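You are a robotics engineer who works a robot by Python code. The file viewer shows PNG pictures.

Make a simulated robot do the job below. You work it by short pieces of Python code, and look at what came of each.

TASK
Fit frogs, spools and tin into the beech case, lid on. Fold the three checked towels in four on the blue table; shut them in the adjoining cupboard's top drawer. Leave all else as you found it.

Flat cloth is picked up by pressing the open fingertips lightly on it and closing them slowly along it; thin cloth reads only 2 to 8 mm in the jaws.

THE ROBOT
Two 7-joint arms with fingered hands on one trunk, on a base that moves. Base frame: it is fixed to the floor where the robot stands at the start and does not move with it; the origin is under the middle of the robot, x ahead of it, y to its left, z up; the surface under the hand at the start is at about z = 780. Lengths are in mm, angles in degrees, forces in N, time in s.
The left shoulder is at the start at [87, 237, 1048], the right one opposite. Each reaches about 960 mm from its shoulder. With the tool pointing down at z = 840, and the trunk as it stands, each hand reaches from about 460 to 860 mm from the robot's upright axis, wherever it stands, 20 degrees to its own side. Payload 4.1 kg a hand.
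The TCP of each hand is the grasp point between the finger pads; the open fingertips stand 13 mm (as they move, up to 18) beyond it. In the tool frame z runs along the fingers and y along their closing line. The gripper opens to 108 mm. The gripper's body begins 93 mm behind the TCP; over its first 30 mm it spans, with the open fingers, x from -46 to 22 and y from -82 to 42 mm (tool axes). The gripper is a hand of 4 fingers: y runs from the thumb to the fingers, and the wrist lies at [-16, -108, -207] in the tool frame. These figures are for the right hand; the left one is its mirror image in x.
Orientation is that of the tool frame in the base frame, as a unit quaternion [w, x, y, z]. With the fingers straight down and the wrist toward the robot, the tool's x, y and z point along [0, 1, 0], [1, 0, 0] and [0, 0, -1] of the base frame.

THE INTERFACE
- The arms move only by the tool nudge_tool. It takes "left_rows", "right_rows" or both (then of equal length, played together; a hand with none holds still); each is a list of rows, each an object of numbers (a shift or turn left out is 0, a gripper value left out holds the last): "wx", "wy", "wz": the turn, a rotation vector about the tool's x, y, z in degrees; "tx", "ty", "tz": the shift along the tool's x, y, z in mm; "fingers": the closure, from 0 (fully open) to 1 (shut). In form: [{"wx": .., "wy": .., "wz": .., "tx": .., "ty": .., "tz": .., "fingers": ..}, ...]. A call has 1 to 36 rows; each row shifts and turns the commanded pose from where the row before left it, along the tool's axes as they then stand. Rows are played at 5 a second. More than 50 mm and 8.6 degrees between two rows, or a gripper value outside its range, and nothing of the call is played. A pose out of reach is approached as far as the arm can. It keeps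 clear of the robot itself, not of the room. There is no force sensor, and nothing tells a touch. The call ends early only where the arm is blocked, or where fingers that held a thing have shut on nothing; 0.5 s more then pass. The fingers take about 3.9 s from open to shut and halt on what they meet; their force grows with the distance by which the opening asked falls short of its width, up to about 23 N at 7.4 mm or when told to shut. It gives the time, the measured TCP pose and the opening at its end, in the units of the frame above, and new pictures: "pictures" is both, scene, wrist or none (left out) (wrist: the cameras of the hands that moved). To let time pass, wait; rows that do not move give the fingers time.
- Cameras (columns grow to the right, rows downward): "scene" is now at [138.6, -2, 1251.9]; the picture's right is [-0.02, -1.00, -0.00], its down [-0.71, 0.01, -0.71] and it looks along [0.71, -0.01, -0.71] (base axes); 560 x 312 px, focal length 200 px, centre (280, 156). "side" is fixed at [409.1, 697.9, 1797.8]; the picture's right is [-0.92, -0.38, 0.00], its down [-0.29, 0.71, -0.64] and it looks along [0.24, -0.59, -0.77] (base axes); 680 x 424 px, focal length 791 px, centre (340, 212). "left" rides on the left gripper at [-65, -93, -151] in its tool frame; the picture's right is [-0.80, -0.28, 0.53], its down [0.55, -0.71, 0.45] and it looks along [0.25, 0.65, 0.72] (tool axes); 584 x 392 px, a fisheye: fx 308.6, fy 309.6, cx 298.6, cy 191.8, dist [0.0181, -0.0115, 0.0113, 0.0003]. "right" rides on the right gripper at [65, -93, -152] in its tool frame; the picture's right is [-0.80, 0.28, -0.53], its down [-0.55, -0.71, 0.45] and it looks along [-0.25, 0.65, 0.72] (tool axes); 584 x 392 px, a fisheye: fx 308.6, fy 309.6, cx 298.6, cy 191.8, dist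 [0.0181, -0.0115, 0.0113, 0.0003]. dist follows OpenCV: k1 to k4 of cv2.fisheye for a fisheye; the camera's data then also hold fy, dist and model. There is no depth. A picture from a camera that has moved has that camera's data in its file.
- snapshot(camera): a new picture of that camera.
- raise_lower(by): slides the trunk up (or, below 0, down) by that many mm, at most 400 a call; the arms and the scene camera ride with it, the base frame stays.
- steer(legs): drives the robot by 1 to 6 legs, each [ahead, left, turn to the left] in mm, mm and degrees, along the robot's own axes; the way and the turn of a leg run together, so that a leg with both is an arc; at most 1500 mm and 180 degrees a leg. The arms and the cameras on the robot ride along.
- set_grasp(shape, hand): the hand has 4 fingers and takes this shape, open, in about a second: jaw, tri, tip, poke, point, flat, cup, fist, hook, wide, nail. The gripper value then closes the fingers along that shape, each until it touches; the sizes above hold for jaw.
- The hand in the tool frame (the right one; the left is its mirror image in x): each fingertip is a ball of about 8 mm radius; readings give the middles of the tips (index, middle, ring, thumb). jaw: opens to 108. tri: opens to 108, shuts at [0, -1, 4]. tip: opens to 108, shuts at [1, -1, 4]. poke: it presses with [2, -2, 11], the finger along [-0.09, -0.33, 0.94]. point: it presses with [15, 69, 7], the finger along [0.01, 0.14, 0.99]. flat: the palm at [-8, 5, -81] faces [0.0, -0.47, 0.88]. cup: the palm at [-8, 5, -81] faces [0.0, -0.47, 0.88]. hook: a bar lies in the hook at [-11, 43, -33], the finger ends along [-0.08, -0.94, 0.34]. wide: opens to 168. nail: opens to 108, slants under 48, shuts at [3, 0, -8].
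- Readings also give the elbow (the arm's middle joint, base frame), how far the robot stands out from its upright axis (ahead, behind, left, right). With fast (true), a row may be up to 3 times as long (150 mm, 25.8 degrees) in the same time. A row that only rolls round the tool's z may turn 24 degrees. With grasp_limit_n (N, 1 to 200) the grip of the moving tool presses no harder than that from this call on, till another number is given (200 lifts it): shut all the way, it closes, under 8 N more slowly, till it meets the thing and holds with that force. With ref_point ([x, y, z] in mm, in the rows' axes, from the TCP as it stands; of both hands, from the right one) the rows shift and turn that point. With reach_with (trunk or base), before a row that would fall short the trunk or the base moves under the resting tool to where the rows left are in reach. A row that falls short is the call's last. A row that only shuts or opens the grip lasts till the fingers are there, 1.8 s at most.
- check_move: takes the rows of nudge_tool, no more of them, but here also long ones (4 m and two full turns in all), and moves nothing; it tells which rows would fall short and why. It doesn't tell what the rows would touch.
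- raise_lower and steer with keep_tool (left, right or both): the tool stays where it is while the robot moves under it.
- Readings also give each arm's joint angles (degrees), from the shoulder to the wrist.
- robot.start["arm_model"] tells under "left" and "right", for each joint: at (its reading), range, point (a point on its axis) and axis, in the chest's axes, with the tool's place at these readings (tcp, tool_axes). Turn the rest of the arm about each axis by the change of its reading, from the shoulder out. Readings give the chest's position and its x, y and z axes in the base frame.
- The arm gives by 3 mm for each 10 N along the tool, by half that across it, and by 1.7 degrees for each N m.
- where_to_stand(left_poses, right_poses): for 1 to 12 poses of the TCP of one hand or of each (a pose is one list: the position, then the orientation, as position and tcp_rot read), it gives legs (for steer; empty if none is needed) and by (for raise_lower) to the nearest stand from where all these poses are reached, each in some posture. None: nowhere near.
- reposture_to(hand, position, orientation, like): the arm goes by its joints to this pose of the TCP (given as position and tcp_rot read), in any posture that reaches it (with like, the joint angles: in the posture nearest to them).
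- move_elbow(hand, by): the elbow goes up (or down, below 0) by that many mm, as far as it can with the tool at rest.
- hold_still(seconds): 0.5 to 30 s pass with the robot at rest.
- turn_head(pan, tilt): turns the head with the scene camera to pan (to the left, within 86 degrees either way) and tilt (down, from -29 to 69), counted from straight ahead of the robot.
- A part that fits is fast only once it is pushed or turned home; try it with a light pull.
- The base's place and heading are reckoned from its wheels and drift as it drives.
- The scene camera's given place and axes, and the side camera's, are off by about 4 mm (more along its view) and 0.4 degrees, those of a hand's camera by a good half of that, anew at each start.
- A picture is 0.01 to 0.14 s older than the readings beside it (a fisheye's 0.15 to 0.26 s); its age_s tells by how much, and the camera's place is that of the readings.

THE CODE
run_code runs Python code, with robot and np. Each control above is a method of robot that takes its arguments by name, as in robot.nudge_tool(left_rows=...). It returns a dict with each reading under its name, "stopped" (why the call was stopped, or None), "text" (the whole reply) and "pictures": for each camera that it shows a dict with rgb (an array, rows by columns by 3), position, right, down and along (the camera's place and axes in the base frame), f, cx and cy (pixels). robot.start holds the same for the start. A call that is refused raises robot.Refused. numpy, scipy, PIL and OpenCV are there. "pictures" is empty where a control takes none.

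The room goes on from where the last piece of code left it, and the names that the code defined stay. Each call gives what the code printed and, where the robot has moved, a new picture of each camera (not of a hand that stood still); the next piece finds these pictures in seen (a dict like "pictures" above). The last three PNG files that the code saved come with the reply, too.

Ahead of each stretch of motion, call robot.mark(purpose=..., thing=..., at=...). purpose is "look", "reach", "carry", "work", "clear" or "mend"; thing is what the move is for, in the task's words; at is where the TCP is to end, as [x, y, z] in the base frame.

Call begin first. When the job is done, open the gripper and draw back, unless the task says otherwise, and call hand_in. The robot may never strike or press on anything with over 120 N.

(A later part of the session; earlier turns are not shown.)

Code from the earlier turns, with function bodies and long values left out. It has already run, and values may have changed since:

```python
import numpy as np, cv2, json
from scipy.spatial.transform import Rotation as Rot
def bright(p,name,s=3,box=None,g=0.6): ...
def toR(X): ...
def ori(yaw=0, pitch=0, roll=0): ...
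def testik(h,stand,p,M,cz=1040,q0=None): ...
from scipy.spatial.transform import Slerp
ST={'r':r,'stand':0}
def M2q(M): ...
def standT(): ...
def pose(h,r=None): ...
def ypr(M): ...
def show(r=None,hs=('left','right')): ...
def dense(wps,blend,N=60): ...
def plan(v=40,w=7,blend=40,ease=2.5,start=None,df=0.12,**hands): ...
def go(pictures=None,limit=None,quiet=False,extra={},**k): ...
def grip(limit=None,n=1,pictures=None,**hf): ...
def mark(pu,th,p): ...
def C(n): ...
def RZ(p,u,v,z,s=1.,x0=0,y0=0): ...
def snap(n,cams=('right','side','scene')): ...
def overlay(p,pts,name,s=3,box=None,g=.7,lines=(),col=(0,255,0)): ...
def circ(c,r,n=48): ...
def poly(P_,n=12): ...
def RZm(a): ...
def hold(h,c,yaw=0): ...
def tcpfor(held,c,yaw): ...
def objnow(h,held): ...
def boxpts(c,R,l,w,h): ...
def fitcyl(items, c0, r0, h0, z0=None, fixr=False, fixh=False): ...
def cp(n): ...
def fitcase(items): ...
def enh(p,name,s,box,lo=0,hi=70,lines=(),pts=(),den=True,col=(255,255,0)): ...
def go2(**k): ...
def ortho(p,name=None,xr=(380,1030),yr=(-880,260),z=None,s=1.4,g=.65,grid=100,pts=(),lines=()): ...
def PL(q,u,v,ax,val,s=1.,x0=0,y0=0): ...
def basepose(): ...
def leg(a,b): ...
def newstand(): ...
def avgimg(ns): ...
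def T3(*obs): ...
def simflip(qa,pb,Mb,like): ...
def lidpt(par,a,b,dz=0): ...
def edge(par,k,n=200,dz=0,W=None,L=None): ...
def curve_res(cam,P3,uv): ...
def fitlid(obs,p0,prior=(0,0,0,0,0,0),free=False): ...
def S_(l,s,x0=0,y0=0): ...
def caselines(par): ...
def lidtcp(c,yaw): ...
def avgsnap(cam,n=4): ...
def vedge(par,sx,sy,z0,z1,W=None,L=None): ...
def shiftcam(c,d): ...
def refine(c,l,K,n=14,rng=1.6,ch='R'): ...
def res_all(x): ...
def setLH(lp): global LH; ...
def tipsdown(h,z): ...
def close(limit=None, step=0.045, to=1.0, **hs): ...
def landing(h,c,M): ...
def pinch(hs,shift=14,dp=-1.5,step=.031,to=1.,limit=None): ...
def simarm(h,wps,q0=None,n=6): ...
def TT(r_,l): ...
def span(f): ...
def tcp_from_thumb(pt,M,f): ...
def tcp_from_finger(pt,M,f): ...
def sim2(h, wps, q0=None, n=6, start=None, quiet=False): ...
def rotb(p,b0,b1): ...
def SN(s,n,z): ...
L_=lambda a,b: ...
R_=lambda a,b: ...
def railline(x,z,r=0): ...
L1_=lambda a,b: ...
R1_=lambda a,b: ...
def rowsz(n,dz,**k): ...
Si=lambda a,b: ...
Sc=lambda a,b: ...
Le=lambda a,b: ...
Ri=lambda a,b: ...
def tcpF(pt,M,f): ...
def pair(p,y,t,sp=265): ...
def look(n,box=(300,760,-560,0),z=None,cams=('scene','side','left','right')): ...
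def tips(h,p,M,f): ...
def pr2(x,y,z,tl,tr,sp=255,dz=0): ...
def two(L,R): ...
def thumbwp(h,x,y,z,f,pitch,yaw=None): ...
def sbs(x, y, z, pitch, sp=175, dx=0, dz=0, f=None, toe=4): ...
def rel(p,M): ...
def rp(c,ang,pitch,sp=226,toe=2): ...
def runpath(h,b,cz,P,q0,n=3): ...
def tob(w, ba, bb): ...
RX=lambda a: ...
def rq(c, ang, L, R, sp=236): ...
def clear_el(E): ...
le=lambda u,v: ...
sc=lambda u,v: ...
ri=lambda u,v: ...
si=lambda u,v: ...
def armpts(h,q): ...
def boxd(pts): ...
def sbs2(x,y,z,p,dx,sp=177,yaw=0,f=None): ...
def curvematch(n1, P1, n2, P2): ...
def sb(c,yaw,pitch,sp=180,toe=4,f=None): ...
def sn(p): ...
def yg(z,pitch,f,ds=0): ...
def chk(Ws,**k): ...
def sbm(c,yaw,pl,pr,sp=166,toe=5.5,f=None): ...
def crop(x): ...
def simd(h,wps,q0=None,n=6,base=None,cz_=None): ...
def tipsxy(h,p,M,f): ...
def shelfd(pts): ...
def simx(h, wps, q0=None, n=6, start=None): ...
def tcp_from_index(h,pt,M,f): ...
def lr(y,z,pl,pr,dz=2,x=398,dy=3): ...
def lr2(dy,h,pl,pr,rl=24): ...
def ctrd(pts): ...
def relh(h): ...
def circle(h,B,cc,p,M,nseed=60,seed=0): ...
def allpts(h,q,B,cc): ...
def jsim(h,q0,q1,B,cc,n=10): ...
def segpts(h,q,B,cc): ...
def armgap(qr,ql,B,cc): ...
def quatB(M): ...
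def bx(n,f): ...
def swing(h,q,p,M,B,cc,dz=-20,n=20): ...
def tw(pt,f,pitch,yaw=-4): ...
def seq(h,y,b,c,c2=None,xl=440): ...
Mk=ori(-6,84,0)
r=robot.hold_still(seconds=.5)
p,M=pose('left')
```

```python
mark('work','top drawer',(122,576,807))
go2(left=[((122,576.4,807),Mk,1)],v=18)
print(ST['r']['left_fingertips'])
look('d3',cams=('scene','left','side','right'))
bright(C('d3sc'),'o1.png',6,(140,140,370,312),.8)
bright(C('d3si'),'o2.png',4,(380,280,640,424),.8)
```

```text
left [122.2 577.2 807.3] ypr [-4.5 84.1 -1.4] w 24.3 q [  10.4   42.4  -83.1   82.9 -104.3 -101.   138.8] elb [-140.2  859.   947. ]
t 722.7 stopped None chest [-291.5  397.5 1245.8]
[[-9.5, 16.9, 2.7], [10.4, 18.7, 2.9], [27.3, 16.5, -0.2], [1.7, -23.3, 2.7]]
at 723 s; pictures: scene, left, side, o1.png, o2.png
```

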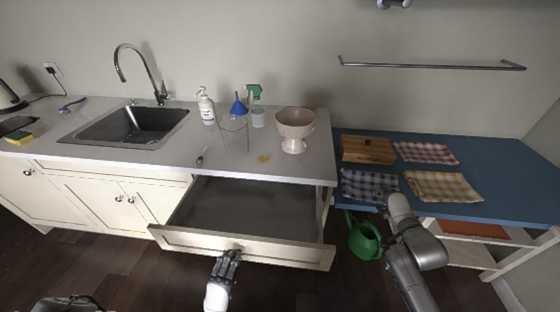

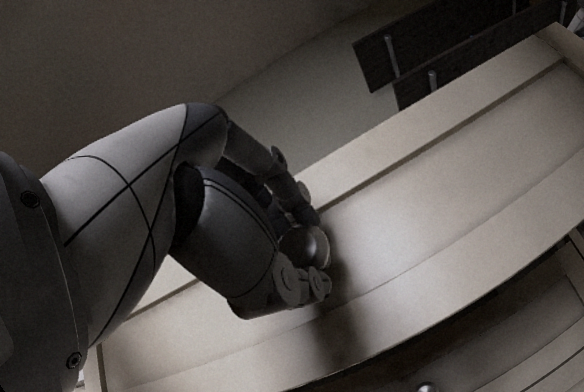

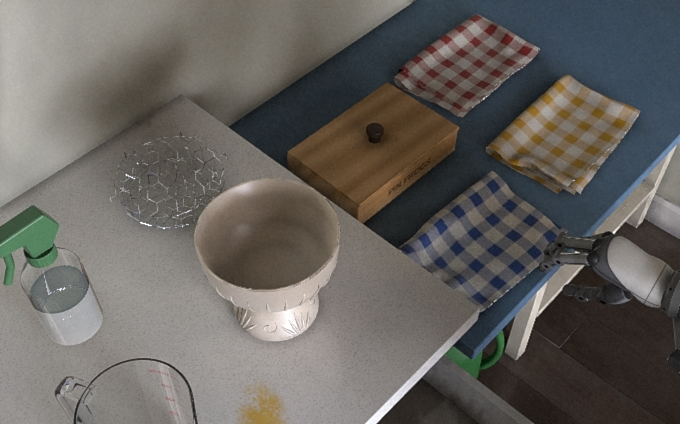

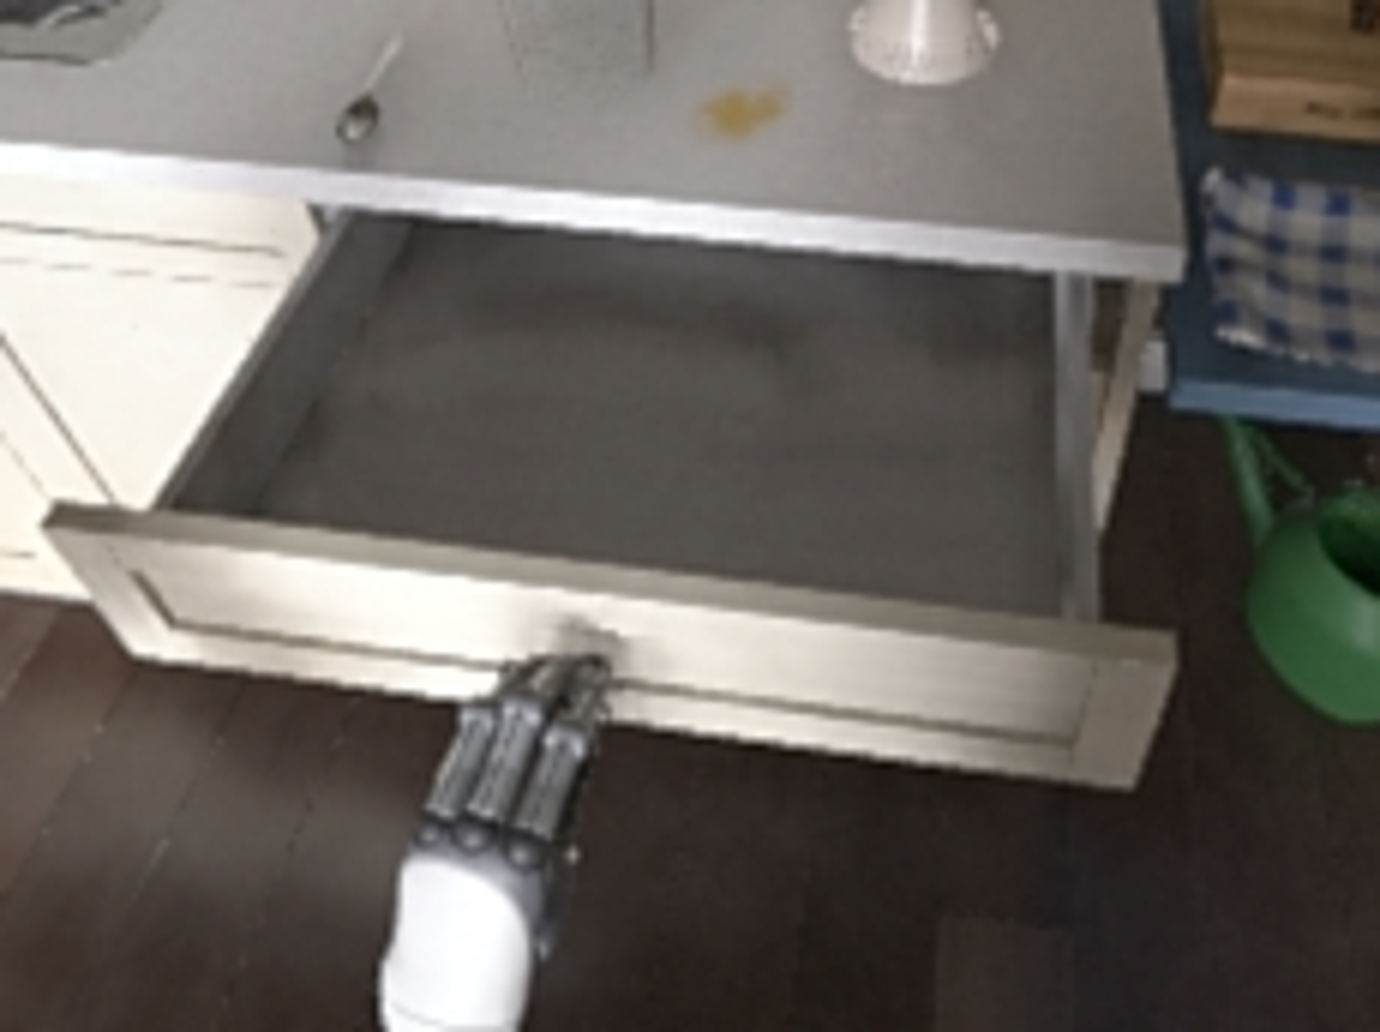

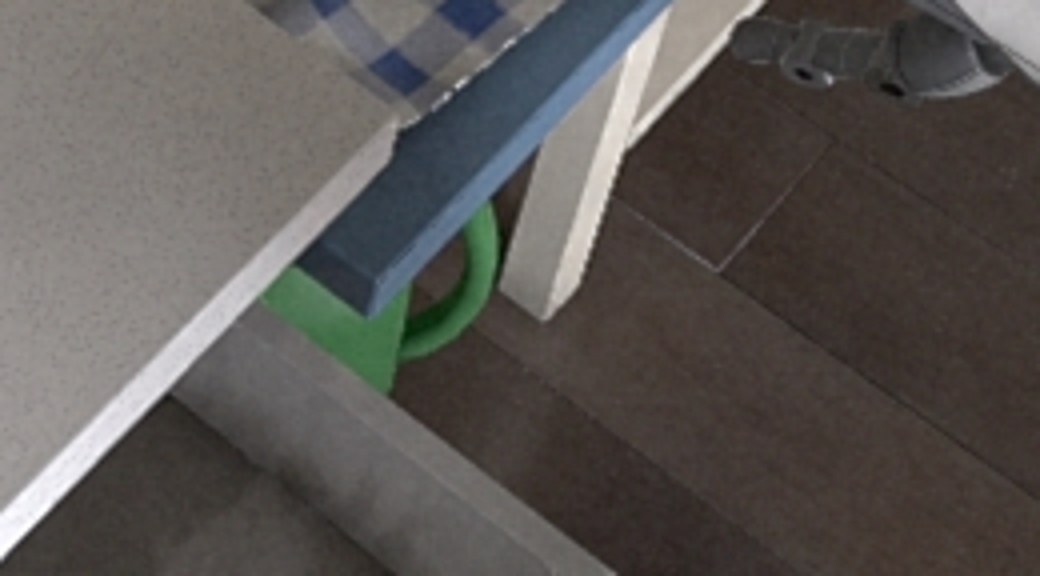

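```python
def rayR(n,u,v,s,x0,y0):
    c=C(n); o=toR(c['position']); p=PL(c,u+x0*s,v+y0*s,2,500,s); d=p-o; return o,d/np.linalg.norm(d)
def lineX(a,b):
    (o1,d1),(o2,d2)=rayR(*a),rayR(*b); t=np.linalg.solve(np.array([d1[1:],-d2[1:]]).T,(o2-o1)[1:]); return (o1+t[0]*d1).round(1),(o2+t[1]*d2).round(1)
print('R outer top',lineX(('d3sc',1096,450,6,140,140),('d3si',440,438,4,380,280)))
print('R inner top',lineX(('d3sc',1077,450,6,140,140),('d3si',395,448,4,380,280)))
print('R floor',lineX(('d3sc',1059,450,6,140,140),('d3si',286,485,4,380,280)))
for z in (745,755,765): print(z,'L floor',RZ(C('d3sc'),418,222,z,6,140,140),RZ(C('d3sc'),255,510,z,6,140,140))
for z in (840,850,860): print(z,'L top in',RZ(C('d3sc'),355,212,z,6,140,140),RZ(C('d3sc'),170,508,z,6,140,140))
print('front corner',T3(('d3sc',1174,662,6,140,140),('d3le',556,22,1,0,0)))
for uv in ((1176,635),(1174,662),(55,502),(42,527)): print(RZ(C('d3sc'),*uv,880,6,140,140))
```

```text
R outer top (array([284.4, 310.4, 850.4]), array([336.4, 310.4, 850.4]))
R inner top (array([286.5, 320.8, 845.3]), array([346.1, 320.8, 845.3]))
R floor (array([334.2, 323.3, 775.5]), array([380.4, 323.3, 775.5]))
745 L floor [509.7 849.5 745. ] [239.8 849.2 745. ]
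755 L floor [500.5 843.2 755. ] [234.4 842.9 755. ]
765 L floor [491.3 837.  765. ] [229.  836.7 765. ]
840 L top in [426.4 840.1 840. ] [183.4 839.2 840. ]
850 L top in [417.2 833.1 850. ] [178.1 832.2 850. ]
860 L top in [407.9 826.  860. ] [172.7 825.1 860. ]
front corner (array([145.4, 279.3, 879.8]), [3.0, 3.0])
[161.5 279.1 880. ]
[147.8 281.2 880. ]
[157.4 875.1 880. ]
[142.7 872.5 880. ]
at 723 s; pictures: none, as the robot has not moved
```

```python
mark('work','top drawer',(45,576,807))
go2(left=[((45,576.6,807),Mk,1)],v=8,limit=13)
print(ST['r']['left_fingertips'])
look('d4',cams=('scene','left','side'))
bright(C('d4sc'),'o1.png',6,(120,140,370,312),.8)
```

```text
left [ 45.1 576.5 807.2] ypr [-9.9 84.1  3.7] w 25.9 q [   1.4   42.5  -80.4   85.8 -113.1 -102.   136.3] elb [-198.   865.2  941. ]
t 725.7 stopped None chest [-292.4  397.4 1245.9]
[[-7.5, 18.3, 4.3], [10.0, 20.1, 3.4], [27.3, 16.5, -0.2], [1.7, -24.9, 3.2]]
at 726 s; pictures: scene, left, side, o1.png
```

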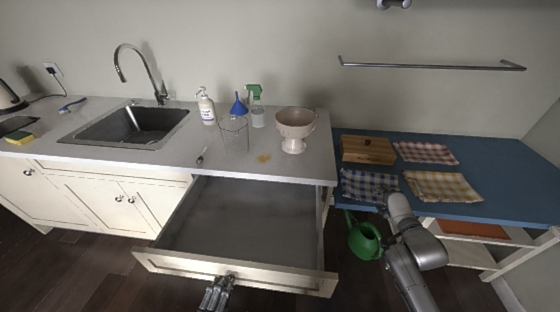

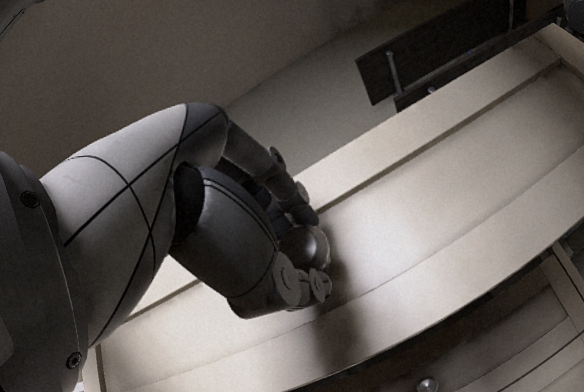

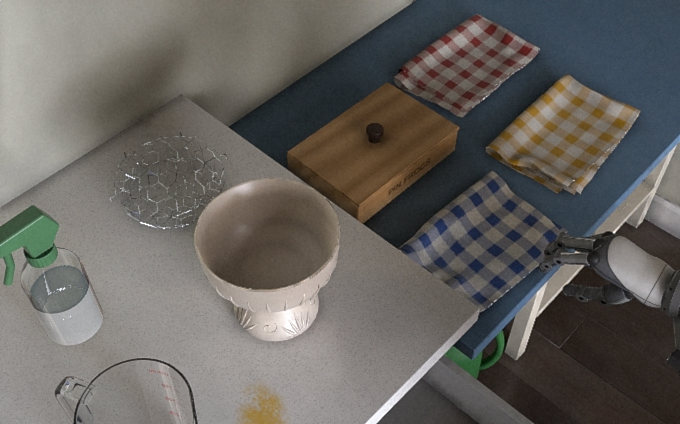

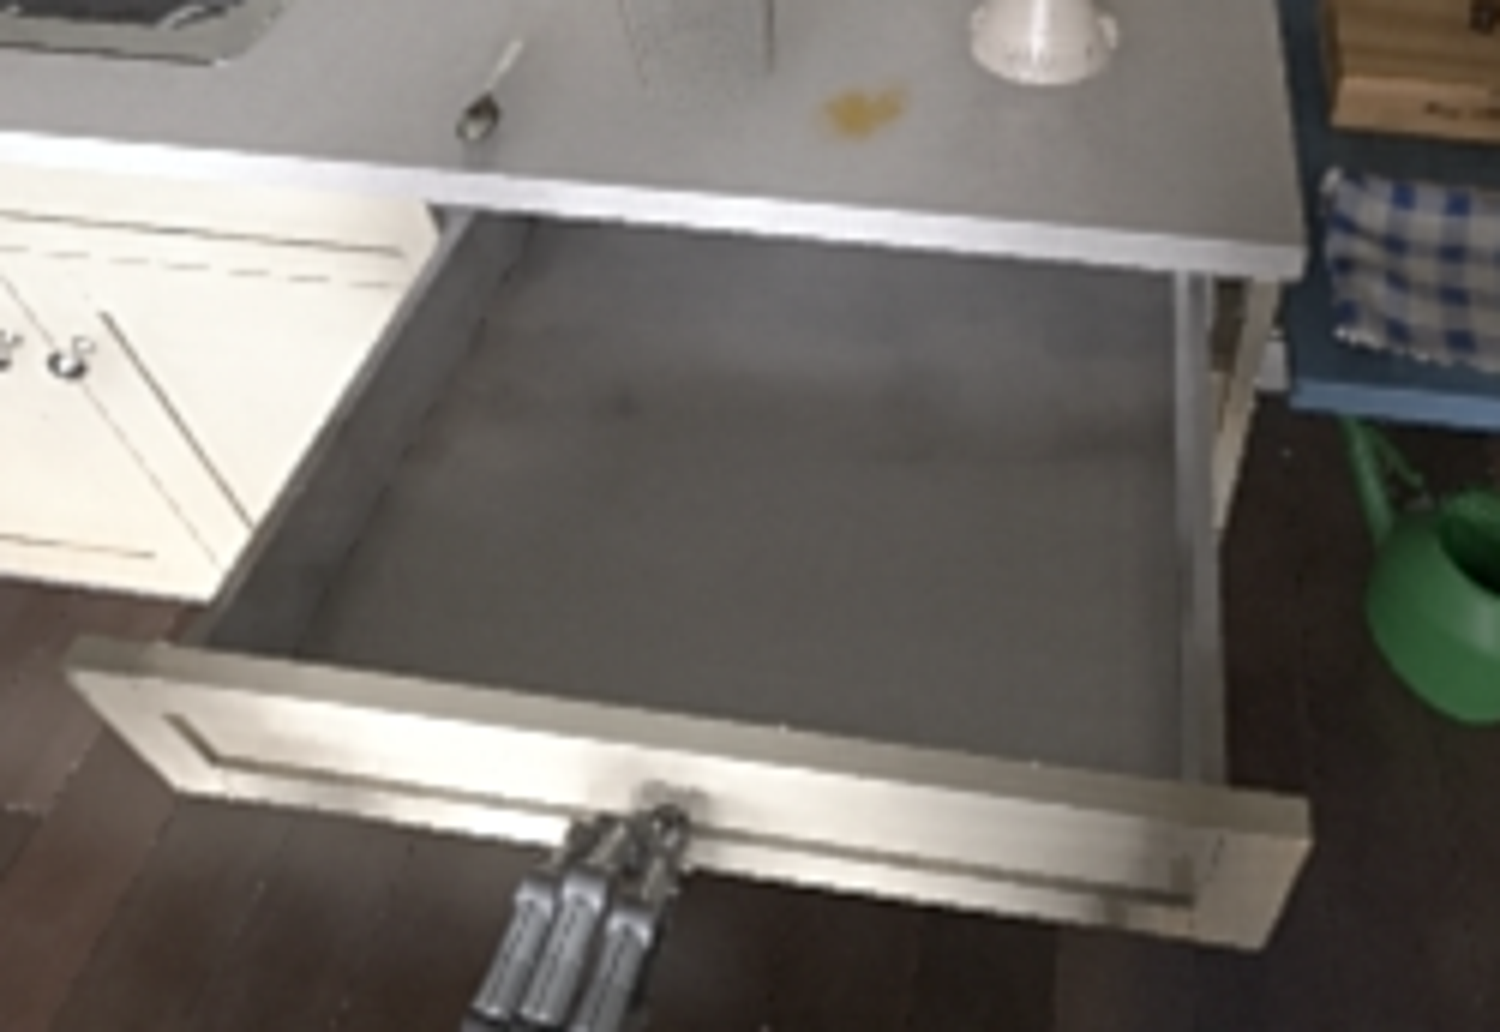

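```python
for uv in ((1308,801),(1312,838),(87,635),(65,672)): print(RZ(C('d4sc'),*uv,880,6,120,140))
show()
```

```text
[ 85.1 279.9 880. ]
[ 70.3 279.5 880. ]
[ 83.2 871.8 880. ]
[ 65.1 869.7 880. ]
left [ 45.1 576.5 807.2] ypr [-9.9 84.1  3.7] w 25.9 q [   1.4   42.5  -80.4   85.8 -113.1 -102.   136.3] elb [-198.   865.2  941. ]
right [359.4 111.1 867. ] ypr [ 8.  43.1 -0.2] w 35.8 q [  5.5  19.3 -16.7 103.1  -5.7 -23.   25.6] elb [-204.3   32.9  884. ]
t 725.7 stopped None chest [-292.4  397.4 1245.9]
at 726 s; pictures: none, as the robot has not moved
```

```python
OB={'front':[66,85,279,872,735,880],'knob':[35,66,560,595,790,826],'sideR':[85,440,310,321,755,850],'sideL':[85,440,833,844,755,850],
    'ctr':[393,1020,257,2000,883,911],'table':[401,1015,-877,240,755,783],'box':[-107,170,-895,-560,700,875],'case':[672,848,-62,185,783,863],'shirts':[170,400,-895,-560,700,830]}
def clr(h,q,B,cc):
    P_,M,pts=allpts(h,q,B,cc); sx=-1 if h=='left' else 1
    T=np.array([[65*sx,-93,-151],[-12*sx,-55,-100],[-12*sx,15,-100],[-14*sx,-45,-140]])
    S=np.vstack([np.linspace(pts[2],pts[3],5),np.linspace(pts[3],pts[4],4),np.linspace(pts[4],pts[5],8),np.linspace(pts[5],P_+M@T[3],3),P_+T@M.T])
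    R=np.r_[[60]*5,[60]*4,[48]*8,[50,48,42],[25,28,30,42]]
    best=(1e9,'',0)
    for n,o in OB.items():
        lo=np.array(o[::2]); hi=np.array(o[1::2]); d=np.linalg.norm(np.maximum(np.maximum(lo-S,S-hi),0),axis=1)-R
        if d.min()<best[0]: best=(round(d.min()),n,int(d.argmin()))
    return best
def sim2(wps,st=None,n=6,pr=True):
    # wps: (base,cz,(pL,ML),(pR,MR)); None keeps the pose relative to the base
    if st is None: st=dict(b=np.array(basepose()),c=ST['r']['chest position'][2],left=(*pose('left'),np.array(ST['r']['left_joint angles'])),right=(*pose('right'),np.array(ST['r']['right_joint angles'])))
    st=dict(st)
    for b1,c1,L,R in wps:
        b1=st['b'] if b1 is None else np.array(b1,float); c1=c1 or st['c']; out=[]
        for h,W in (('left',L),('right',R)):
            p0,M0,q=st[h]; em=0; bb=(1e9,)
            sl=Slerp([0,1],Rot.from_matrix([M0,W[1]])) if W is not None else None
            for t in np.linspace(0,1,n+1)[1:]:
                B=st['b']+(b1-st['b'])*t; cc=st['c']+(c1-st['c'])*t
                if W is not None: q,e,pts=testik(h,B,p0+(np.array(W[0],float)-p0)*t,sl(t).as_matrix(),cc,q); em=max(em,e)
                bb=min(bb,clr(h,q,B,cc))
            P_,M,pts=allpts(h,q,b1,c1); st[h]=(P_,M,q)
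            out.append(f"{h[0]} {P_.round().astype(int)} q{q.round().astype(int)} e{em:.0f} el{pts[3].round().astype(int)} sw{np.linalg.norm(pts[2]-pts[5]):.0f} {bb}")
        st['b'],st['c']=b1,c1
        if pr: print(b1.round(),round(c1),'gap',round(armgap(st['right'][2],st['left'][2],b1,c1)));print('  ',out[0]);print('  ',out[1])
    return st
def pair(x,yc,z,p,sp=180,toe=4): return (np.array([x,yc+sp/2,z],float),ori(-toe,p,0)),(np.array([x,yc-sp/2,z],float),ori(toe,p,0))
BP=(-225,-50,-3.6)
s1=sim2([(None,None,((15,560,815),ori(-8,80,0)),None),(None,None,((20,500,930),ori(-8,60,0)),None),(None,None,((250,330,960),ori(-4,35,0)),None),(BP,None,None,None),(None,None,*pair(535,-232,802,32)),(None,None,*pair(420,-232,802,32)),(None,None,*pair(345,-232,770,63)),(None,None,*pair(438,-232,759,67)),(None,None,*pair(397,-232,801,58)),(None,None,*pair(400,-232,1005,30))])
s2=sim2([((-305,755,-3.6),None,None,None),(None,None,*pair(320,577,905,25)),(None,None,*pair(235,577,806,20)),(None,None,*pair(215,577,900,20))],st=s1)
```

```text
[-297.  398.   -4.] 1246 gap 389
   l [ 15 560 815] q[  -1   43  -83   91 -113  -99  133] e0 el[-197  871  946] sw431 (61, 'knob', 22)
   r [364 112 884] q[  6  19 -17 103  -6 -23  26] e0 el[-182   33  887] sw425 (142, 'front', 20)
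[-297.  398.   -4.] 1246 gap 312
   l [ 20 500 930] q[ -2  45 -85 127 -96 -82  99] e0 el[-205  880  953] sw279 (90, 'knob', 22)
   r [364 112 884] q[  6  19 -17 103  -6 -23  26] e0 el[-182   33  887] sw425 (142, 'front', 20)
[-297.  398.   -4.] 1246 gap 126
   l [250 330 960] q[ 25  10 -63 114 -40 -88  65] e0 el[-25 646 908] sw353 (17, 'front', 8)
   r [364 112 884] q[  6  19 -17 103  -6 -23  26] e0 el[-182   33  887] sw425 (142, 'front', 20)
[-225.  -50.   -4.] 1246 gap 126
   l [ 323 -114  960] q[ 25  10 -63 114 -40 -88  65] e0 el[ 46 200 908] sw353 (-18, 'front', 4)
   r [ 439 -331  884] q[  6  19 -17 103  -6 -23  26] e0 el[-107 -414  887] sw425 (87, 'box', 4)
[-225.  -50.   -4.] 1246 gap 22
   l [ 535 -142  802] q[ 40   5 -59  57 -36 -51  91] e0 el[124 144 962] sw543 (24, 'front', 4)
   r [ 535 -322  802] q[ 21  13 -16  77  -5 -26  25] e0 el[  -1 -370  908] sw511 (47, 'table', 21)
[-225.  -50.   -4.] 1246 gap 22
   l [ 420 -142  802] q[ 28   8 -62  80 -41 -64  85] e0 el[ 61 182 915] sw481 (44, 'front', 4)
   r [ 420 -322  802] q[  5  15 -18  99  -8 -32  26] e0 el[-112 -385  878] sw439 (47, 'table', 21)
[-225.  -50.   -4.] 1246 gap 25
   l [ 345 -142  770] q[ 24   8 -77  61 -81 -77 123] e0 el[ 28 183 899] sw522 (32, 'front', 4)
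   r [ 345 -322  770] q[-10   0  -6  85 -13  24  12] e0 el[-202 -286  864] sw480 (80, 'table', 22)
[-225.  -50.   -4.] 1246 gap 25
   l [ 438 -142  759] q[ 33   1 -77  37 -82 -73 140] e0 el[ 74 130 927] sw572 (26, 'table', 22)
   r [ 438 -322  759] q[ 6 -1 -2 66 -7 33  7] e0 el[ -98 -291  869] sw538 (26, 'table', 22)
[-225.  -50.   -4.] 1246 gap 25
   l [ 397 -142  801] q[ 28   9 -73  66 -73 -70 116] e0 el[ 55 189 912] sw509 (36, 'front', 4)
   r [ 397 -322  801] q[ -4   1  -6  89 -13  10  14] e0 el[-163 -299  862] sw469 (36, 'table', 22)
[-225.  -50.   -4.] 1246 gap 22
   l [ 400 -142 1005] q[ 38   7 -55 107 -24 -90  62] e0 el[119 162 957] sw396 (24, 'front', 4)
   r [ 400 -322 1005] q[ 15  22 -15 126   4 -70  24] e0 el[ -41 -430  910] sw341 (75, 'box', 4)
[-305.  755.   -4.] 1246 gap 22
   l [ 320  663 1005] q[ 38   7 -55 107 -24 -90  62] e0 el[ 39 967 957] sw396 (17, 'front', 4)
   r [ 320  483 1005] q[ 15  22 -15 126   4 -70  24] e0 el[-121  375  910] sw341 (55, 'front', 8)
[-305.  755.   -4.] 1246 gap 21
   l [320 667 905] q[ 32   8 -57  99 -25 -82  68] e0 el[  8 985 933] sw425 (-2, 'front', 8)
   r [320 487 905] q[ 10  19 -18 117   1 -60  23] e0 el[-157  392  893] sw377 (53, 'front', 11)
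[-305.  755.   -4.] 1246 gap 20
   l [235 667 806] q[ 22   9 -65  98 -31 -80  74] e0 el[-59 999 896] sw424 (-6, 'front', 8)
   r [235 487 806] q[ -5  18 -20 118  -3 -53  22] e0 el[-258  404  878] sw371 (12, 'front', 20)
[-305.  755.   -4.] 1246 gap 20
   l [215 667 900] q[ 25   6 -63 111 -29 -94  65] e0 el[-43 980 903] sw375 (22, 'front', 12)
   r [215 487 900] q[ -1  21 -19 133   0 -69  23] e0 el[-236  381  886] sw311 (27, 'front', 20)
at 726 s; pictures: none, as the robot has not moved
```

```python
BP=(-297,-50,-3.6); BD=(-297,755,-3.6)
s1=sim2([(None,None,((8,560,807),ori(-8,84,0)),None),(BP,None,None,None),(None,None,((250,-60,830),ori(-6,65,0)),((420,-330,860),ori(6,40,0))),(None,None,*pair(480,-232,850,40)),(None,None,*pair(535,-232,802,32)),(None,None,*pair(420,-232,802,32)),(None,None,*pair(345,-232,770,63)),(None,None,*pair(438,-232,759,67)),(None,None,*pair(397,-232,801,58)),(None,None,*pair(385,-232,930,40)),(None,1330,*pair(330,-232,1010,28))])
s2=sim2([(BD,None,None,None),(None,None,*pair(320,577,905,22)),(None,None,*pair(245,577,806,15)),(None,None,*pair(235,577,960,20))],st=s1)
```

```text
[-297.  398.   -4.] 1246 gap 394
   l [  8 560 807] q[  -1   41  -83   86 -116 -103  135] e0 el[-198  859  937] sw450 (62, 'knob', 22)
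   r [364 112 884] q[  6  19 -17 103  -6 -23  26] e0 el[-182   33  887] sw425 (142, 'front', 20)
[-297.  -50.   -4.] 1246 gap 394
   l [  7 114 807] q[  -1   41  -83   86 -116 -103  135] e0 el[-201  412  937] sw450 (102, 'knob', 22)
   r [ 367 -331  884] q[  6  19 -17 103  -6 -23  26] e0 el[-179 -414  887] sw425 (99, 'box', 6)
[-297.  -50.   -4.] 1246 gap 162
   l [250 -60 830] q[ 18  23 -73  85 -85 -73 116] e0 el[-69 289 904] sw449 (57, 'front', 7)
   r [ 420 -330  860] q[ 13  17 -16  92  -5 -25  26] e0 el[-125 -396  894] sw463 (100, 'box', 6)
[-297.  -50.   -4.] 1246 gap 24
   l [ 480 -142  850] q[ 42   7 -59  59 -42 -52  96] e0 el[ 64 153 972] sw536 (34, 'front', 6)
   r [ 480 -322  850] q[ 21  11 -13  78  -8 -21  25] e0 el[ -70 -359  907] sw504 (83, 'table', 21)
[-297.  -50.   -4.] 1246 gap 22
   l [ 535 -142  802] q[ 51   0 -60  34 -36 -38 101] e0 el[  88   95 1010] sw585 (47, 'table', 21)
   r [ 535 -322  802] q[ 33  11 -14  57  -3 -19  24] e0 el[  -1 -349  947] sw558 (47, 'table', 21)
[-297.  -50.   -4.] 1246 gap 22
   l [ 420 -142  802] q[ 36   7 -60  67 -37 -57  89] e0 el[ 31 163 943] sw519 (47, 'table', 21)
   r [ 420 -322  802] q[ 15  13 -17  86  -6 -29  25] e0 el[-115 -375  892] sw483 (47, 'table', 21)
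[-297.  -50.   -4.] 1246 gap 25
   l [ 345 -142  770] q[ 31   6 -76  51 -78 -72 130] e0 el[ -5 161 920] sw547 (68, 'front', 4)
   r [ 345 -322  770] q[  1  -1  -3  75 -11  24  10] e0 el[-203 -289  864] sw511 (80, 'table', 22)
[-297.  -50.   -4.] 1246 gap 25
   l [ 438 -142  759] q[ 43  -9 -79   7 -81 -67 158] e0 el[ 22  48 967] sw601 (26, 'table', 22)
   r [ 438 -322  759] q[18  0  0 49 -4 37  5] e0 el[ -88 -294  893] sw573 (26, 'table', 22)
[-297.  -50.   -4.] 1246 gap 25
   l [ 397 -142  801] q[ 35   7 -71  54 -71 -64 123] e0 el[ 22 166 937] sw540 (36, 'table', 22)
   r [ 397 -322  801] q[  7   1  -3  77 -11  11  13] e0 el[-162 -299  870] sw505 (36, 'table', 22)
[-297.  -50.   -4.] 1246 gap 24
   l [ 385 -142  930] q[ 37  11 -60  90 -37 -71  80] e0 el[ 41 190 951] sw450 (52, 'front', 4)
   r [ 385 -322  930] q[ 11  15 -14 108  -5 -40  22] e0 el[-138 -387  888] sw407 (101, 'table', 21)
[-297.  -50.   -4.] 1330 gap 22
   l [ 330 -142 1010] q[ 34   9 -59 100 -26 -83  69] e0 el[  27  181 1024] sw420 (65, 'front', 4)
   r [ 330 -322 1010] q[ 10  19 -16 119   1 -59  23] e0 el[-150 -414  977] sw370 (112, 'box', 4)
[-297.  755.   -4.] 1330 gap 22
   l [ 330  663 1010] q[ 34   9 -59 100 -26 -83  69] e0 el[  27  986 1024] sw420 (87, 'front', 7)
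   r [ 330  483 1010] q[ 10  19 -16 119   1 -59  23] e0 el[-150  391  977] sw370 (111, 'front', 8)
[-297.  755.   -4.] 1330 gap 20
   l [320 667 905] q[ 30   9 -62  90 -26 -75  75] e0 el[  -1  994 1005] sw454 (50, 'front', 8)
   r [320 487 905] q[  6  17 -19 108  -1 -51  22] e0 el[-178  408  966] sw410 (86, 'front', 12)
[-297.  755.   -4.] 1330 gap 18
   l [245 667 806] q[ 21   8 -67  86 -28 -72  80] e0 el[-54 997 978] sw467 (30, 'front', 20)
   r [245 487 806] q[ -4  16 -21 105  -3 -46  21] e0 el[-246  419  958] sw420 (30, 'front', 20)
[-297.  755.   -4.] 1330 gap 20
   l [235 667 960] q[ 25   8 -64 108 -28 -90  68] e0 el[-30 990 989] sw389 (50, 'front', 8)
   r [235 487 960] q[ -2  20 -19 128   0 -65  22] e0 el[-230  390  967] sw330 (50, 'front', 20)
at 726 s; pictures: none, as the robot has not moved
```

```python
for BP,cz in (((-297,-100,-3.6),1170),((-250,-100,-3.6),1200),((-297,-80,-8),1180)):
    print('=====',BP,cz)
    s0=sim2([(None,None,((8,560,807),ori(-8,84,0)),None),(BP,None,None,None)],pr=False)
    s1=sim2([(None,cz,*pair(480,-232,850,40)),(None,None,*pair(535,-232,802,32)),(None,None,*pair(420,-232,802,32)),(None,None,*pair(345,-232,770,63)),(None,None,*pair(438,-232,759,67)),(None,None,*pair(397,-232,801,58)),(None,cz+150,*pair(340,-232,1010,28))],st=s0)
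```

```text
===== (-297, -100, -3.6) 1170
[-297. -100.   -4.] 1170 gap 24
   l [ 480 -142  850] q[ 46  19 -63  79 -29 -61  89] e0 el[ 93 176 928] sw490 (-1, 'front', 4)
   r [ 480 -322  850] q[ 24  10 -16  88 -11 -35  27] e0 el[ -52 -396  838] sw472 (56, 'box', 6)
[-297. -100.   -4.] 1170 gap 22
   l [ 535 -142  802] q[ 51  15 -63  61 -19 -50  88] e0 el[111 137 947] sw542 (47, 'table', 21)
   r [ 535 -322  802] q[ 34   9 -16  70  -6 -33  27] e0 el[   3 -388  872] sw528 (47, 'table', 21)
[-297. -100.   -4.] 1170 gap 22
   l [ 420 -142  802] q[ 41  19 -65  87 -24 -67  85] e0 el[ 67 186 903] sw468 (35, 'front', 4)
   r [ 420 -322  802] q[ 17  11 -19  96  -8 -43  26] e0 el[ -96 -409  820] sw447 (47, 'table', 21)
[-297. -100.   -4.] 1170 gap 25
   l [ 345 -142  770] q[ 32  19 -77  75 -70 -74 118] e0 el[ 17 194 863] sw484 (27, 'front', 4)
   r [ 345 -322  770] q[ -2  -6  -5  89 -22  12  15] e0 el[-217 -300  790] sw461 (80, 'table', 22)
[-297. -100.   -4.] 1170 gap 25
   l [ 438 -142  759] q[ 40  13 -77  52 -72 -69 133] e0 el[ 56 147 888] sw544 (26, 'table', 22)
   r [ 438 -322  759] q[ 14  -7   3  68 -16  22   9] e0 el[-117 -298  809] sw526 (26, 'table', 22)
[-297. -100.   -4.] 1170 gap 25
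   l [ 397 -142  801] q[ 37  20 -73  77 -60 -68 112] e0 el[ 45 193 884] sw482 (28, 'front', 4)
   r [ 397 -322  801] q[  6  -3  -6  90 -20  -1  18] e0 el[-167 -319  794] sw460 (36, 'table', 22)
[-297. -100.   -4.] 1320 gap 22
   l [ 340 -142 1010] q[ 40  21 -64 107 -18 -85  77] e0 el[  63  200 1052] sw399 (27, 'front', 4)
   r [ 340 -322 1010] q[ 12  11 -18 118  -5 -63  20] e0 el[-129 -407  958] sw369 (113, 'box', 4)
===== (-250, -100, -3.6) 1200
[-250. -100.   -4.] 1200 gap 24
   l [ 480 -142  850] q[ 40  19 -64  84 -34 -64  90] e0 el[110 185 929] sw471 (-7, 'front', 4)
   r [ 480 -322  850] q[ 16   8 -16  94 -13 -33  26] e0 el[ -55 -392  845] sw450 (48, 'box', 4)
[-250. -100.   -4.] 1200 gap 22
   l [ 535 -142  802] q[ 45  16 -63  68 -24 -54  89] e0 el[132 154 947] sw522 (47, 'table', 21)
   r [ 535 -322  802] q[ 26   9 -16  78  -8 -33  26] e0 el[   4 -388  872] sw506 (47, 'table', 21)
[-250. -100.   -4.] 1200 gap 22
   l [ 420 -142  802] q[ 35  19 -66  90 -30 -69  86] e0 el[ 82 193 906] sw453 (30, 'front', 4)
   r [ 420 -322  802] q[ 10  10 -19 101 -11 -41  25] e0 el[-101 -403  832] sw429 (47, 'table', 21)
[-250. -100.   -4.] 1200 gap 25
   l [ 345 -142  770] q[ 28  18 -79  75 -74 -77 119] e0 el[ 34 195 874] sw483 (18, 'front', 4)
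   r [ 345 -322  770] q[ -8  -6  -6  91 -20  17  13] e0 el[-213 -296  820] sw457 (80, 'table', 22)
[-250. -100.   -4.] 1200 gap 25
   l [ 438 -142  759] q[ 36  13 -78  54 -75 -73 133] e0 el[ 77 153 897] sw539 (26, 'table', 22)
   r [ 438 -322  759] q[  7  -7   0  71 -15  26   8] e0 el[-113 -297  828] sw519 (26, 'table', 22)
[-250. -100.   -4.] 1200 gap 25
   l [ 397 -142  801] q[ 32  19 -75  78 -65 -71 112] e0 el[ 62 198 893] sw475 (22, 'front', 4)
   r [ 397 -322  801] q[ -1  -4  -7  93 -20   3  16] e0 el[-167 -313  819] sw451 (36, 'table', 22)
[-250. -100.   -4.] 1350 gap 22
   l [ 340 -142 1010] q[ 33  20 -67 110 -25 -86  77] e0 el[  72  201 1050] sw383 (23, 'front', 4)
   r [ 340 -322 1010] q[  4  10 -20 122  -8 -60  19] e0 el[-139 -404  975] sw349 (115, 'table', 21)
===== (-297, -80, -8) 1180
[-297.  -80.   -8.] 1180 gap 24
   l [ 480 -142  850] q[ 44  21 -62  80 -30 -63  90] e0 el[106 183 932] sw486 (-9, 'front', 4)
   r [ 480 -322  850] q[ 27   8 -18  83  -9 -31  26] e0 el[ -59 -384  855] sw489 (69, 'box', 6)
[-297.  -80.   -8.] 1180 gap 22
   l [ 535 -142  802] q[ 49  17 -62  63 -20 -52  90] e0 el[123 147 950] sw538 (47, 'table', 21)
   r [ 535 -322  802] q[ 37   8 -19  64  -4 -29  25] e0 el[  -1 -374  895] sw545 (47, 'table', 21)
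[-297.  -80.   -8.] 1180 gap 22
   l [ 420 -142  802] q[ 39  21 -63  87 -25 -69  87] e0 el[ 80 193 908] sw466 (31, 'front', 4)
   r [ 420 -322  802] q[ 20  11 -21  92  -6 -40  25] e0 el[-103 -398  836] sw464 (47, 'table', 21)
[-297.  -80.   -8.] 1180 gap 25
   l [ 345 -142  770] q[ 31  19 -76  74 -69 -77 118] e0 el[ 32 196 869] sw487 (18, 'front', 4)
   r [ 345 -322  770] q[  1  -4  -8  85 -18  13  14] e0 el[-217 -298  800] sw477 (80, 'table', 22)
[-297.  -80.   -8.] 1180 gap 25
   l [ 438 -142  759] q[ 39  15 -76  52 -71 -72 133] e0 el[ 69 151 893] sw545 (26, 'table', 22)
   r [ 438 -322  759] q[ 17  -6  -2  62 -12  25   7] e0 el[-114 -298  825] sw543 (26, 'table', 22)
[-297.  -80.   -8.] 1180 gap 25
   l [ 397 -142  801] q[ 35  21 -72  77 -60 -71 112] e0 el[ 59 197 890] sw482 (22, 'front', 4)
   r [ 397 -322  801] q[  9  -3  -9  85 -17   1  16] e0 el[-168 -314  808] sw477 (36, 'table', 22)
[-297.  -80.   -8.] 1330 gap 22
   l [ 340 -142 1010] q[ 37  22 -63 107 -20 -86  78] e0 el[  74  203 1054] sw397 (23, 'front', 4)
   r [ 340 -322 1010] q[ 15  11 -20 114  -2 -60  20] e0 el[-139 -403  973] sw387 (115, 'table', 21)
at 726 s; pictures: none, as the robot has not moved
```

```python
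mark('clear','top drawer',(8,565,807))
p,M=pose('left')
go2(left=[(p+[-1,0,0],ori(-8,84,0),.6),((25,574,807),ori(-8,84,0),.55),((6,565,809),ori(-8,83,0),.55)],v=[10,10,14],df=.07,blend=5,limit=200)
look('d5',cams=('scene','left'))
print(ST['r']['left_fingertips'])
bright(C('d5le'),'o1.png',2,None,1.0)
```

```text
left [  3.1 564.1 807.9] ypr [-9.  82.8  1.1] w 48.6 q [  -1.4   42.3  -82.5   87.6 -116.1 -102.5  134.4] elb [-217.3  865.5  939. ]
t 729.3 stopped None chest [-293.5  396.9 1245.9]
[[-8.7, 31.8, 3.9], [9.5, 32.2, 3.7], [28.1, 31.8, 0.4], [3.5, -32.9, 3.0]]
at 729 s; pictures: scene, left, side, o1.png
```

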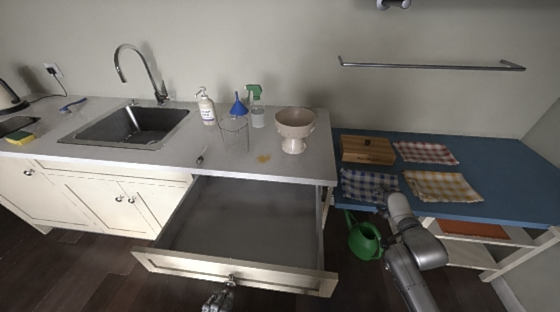

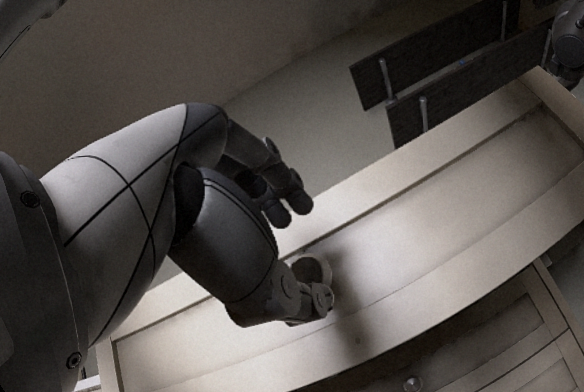

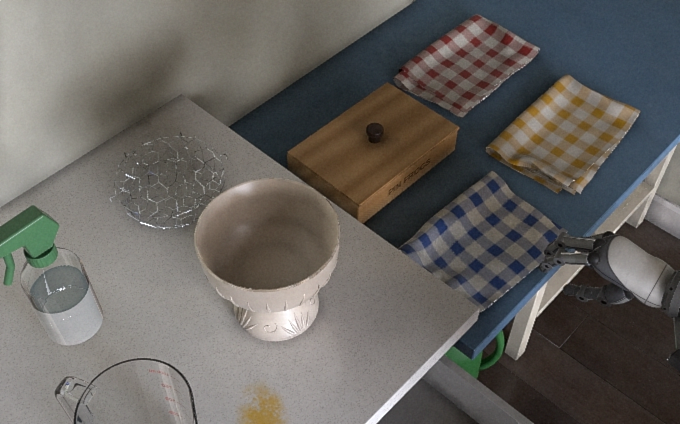

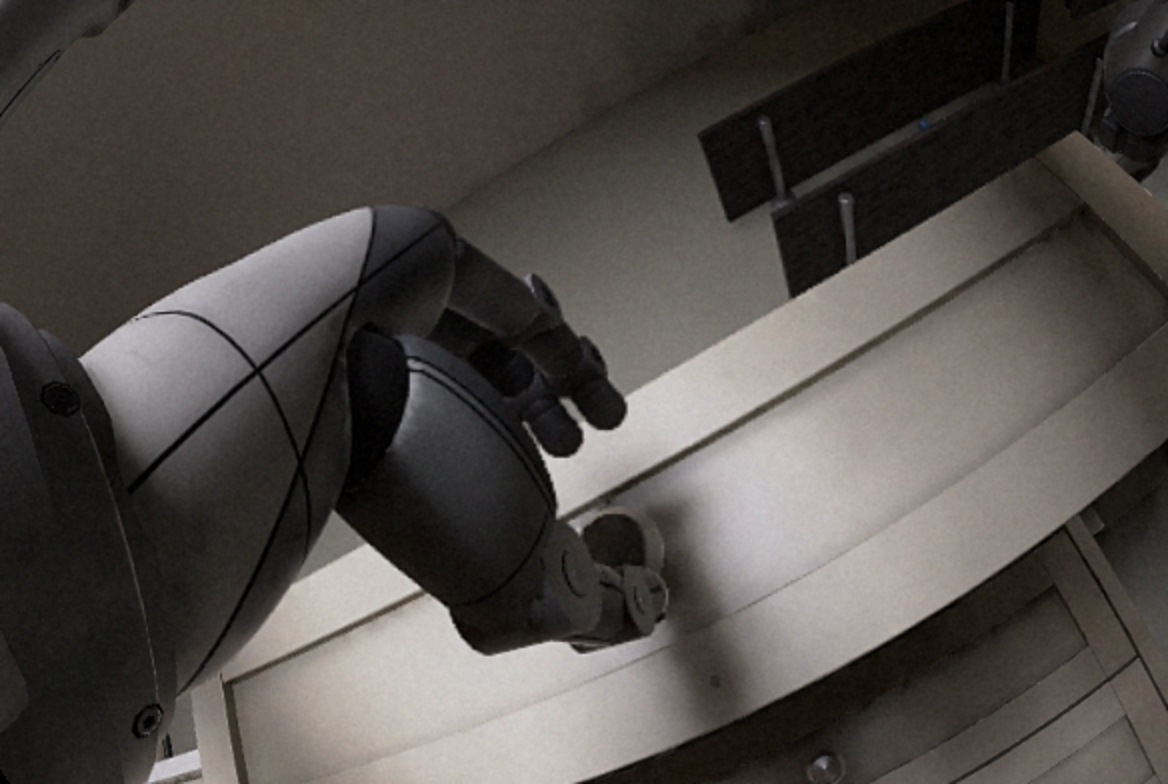

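```python
mark('reach','yellow towel',(400,-341,867))
r=robot.steer(legs=[leg(basepose(),np.array((-260,-60,-3.6)))]);ST['r']=r;newstand(); show(); print(basepose())
r=robot.turn_head(pan=5,tilt=44); ST['r']=r
look('e0')
ortho(C('e0sc'),'o1.png',xr=(350,920),yr=(-450,300),z=788,s=1.5,grid=50)
ortho(C('e0si'),'o2.png',xr=(350,920),yr=(-450,300),z=788,s=1.5,grid=50)
```

```text
left [ 41.5 103.2 808. ] ypr [-9.7 82.8  2.1] w 48.6 q [  -1.4   42.3  -82.5   87.7 -116.1 -102.5  134.3] elb [-181.3  404.2  940. ]
right [ 400.7 -348.1  866.7] ypr [ 8.2 43.1 -0.1] w 35.8 q [  5.5  19.3 -16.7 103.   -5.6 -22.9  25.6] elb [-161.9 -428.3  884. ]
t 732.5 stopped None chest [-253.9  -66.  1245.9]
[-258.9  -65.7   -3.8]
at 734 s; pictures: scene, right, left, side, o1.png, o2.png
```

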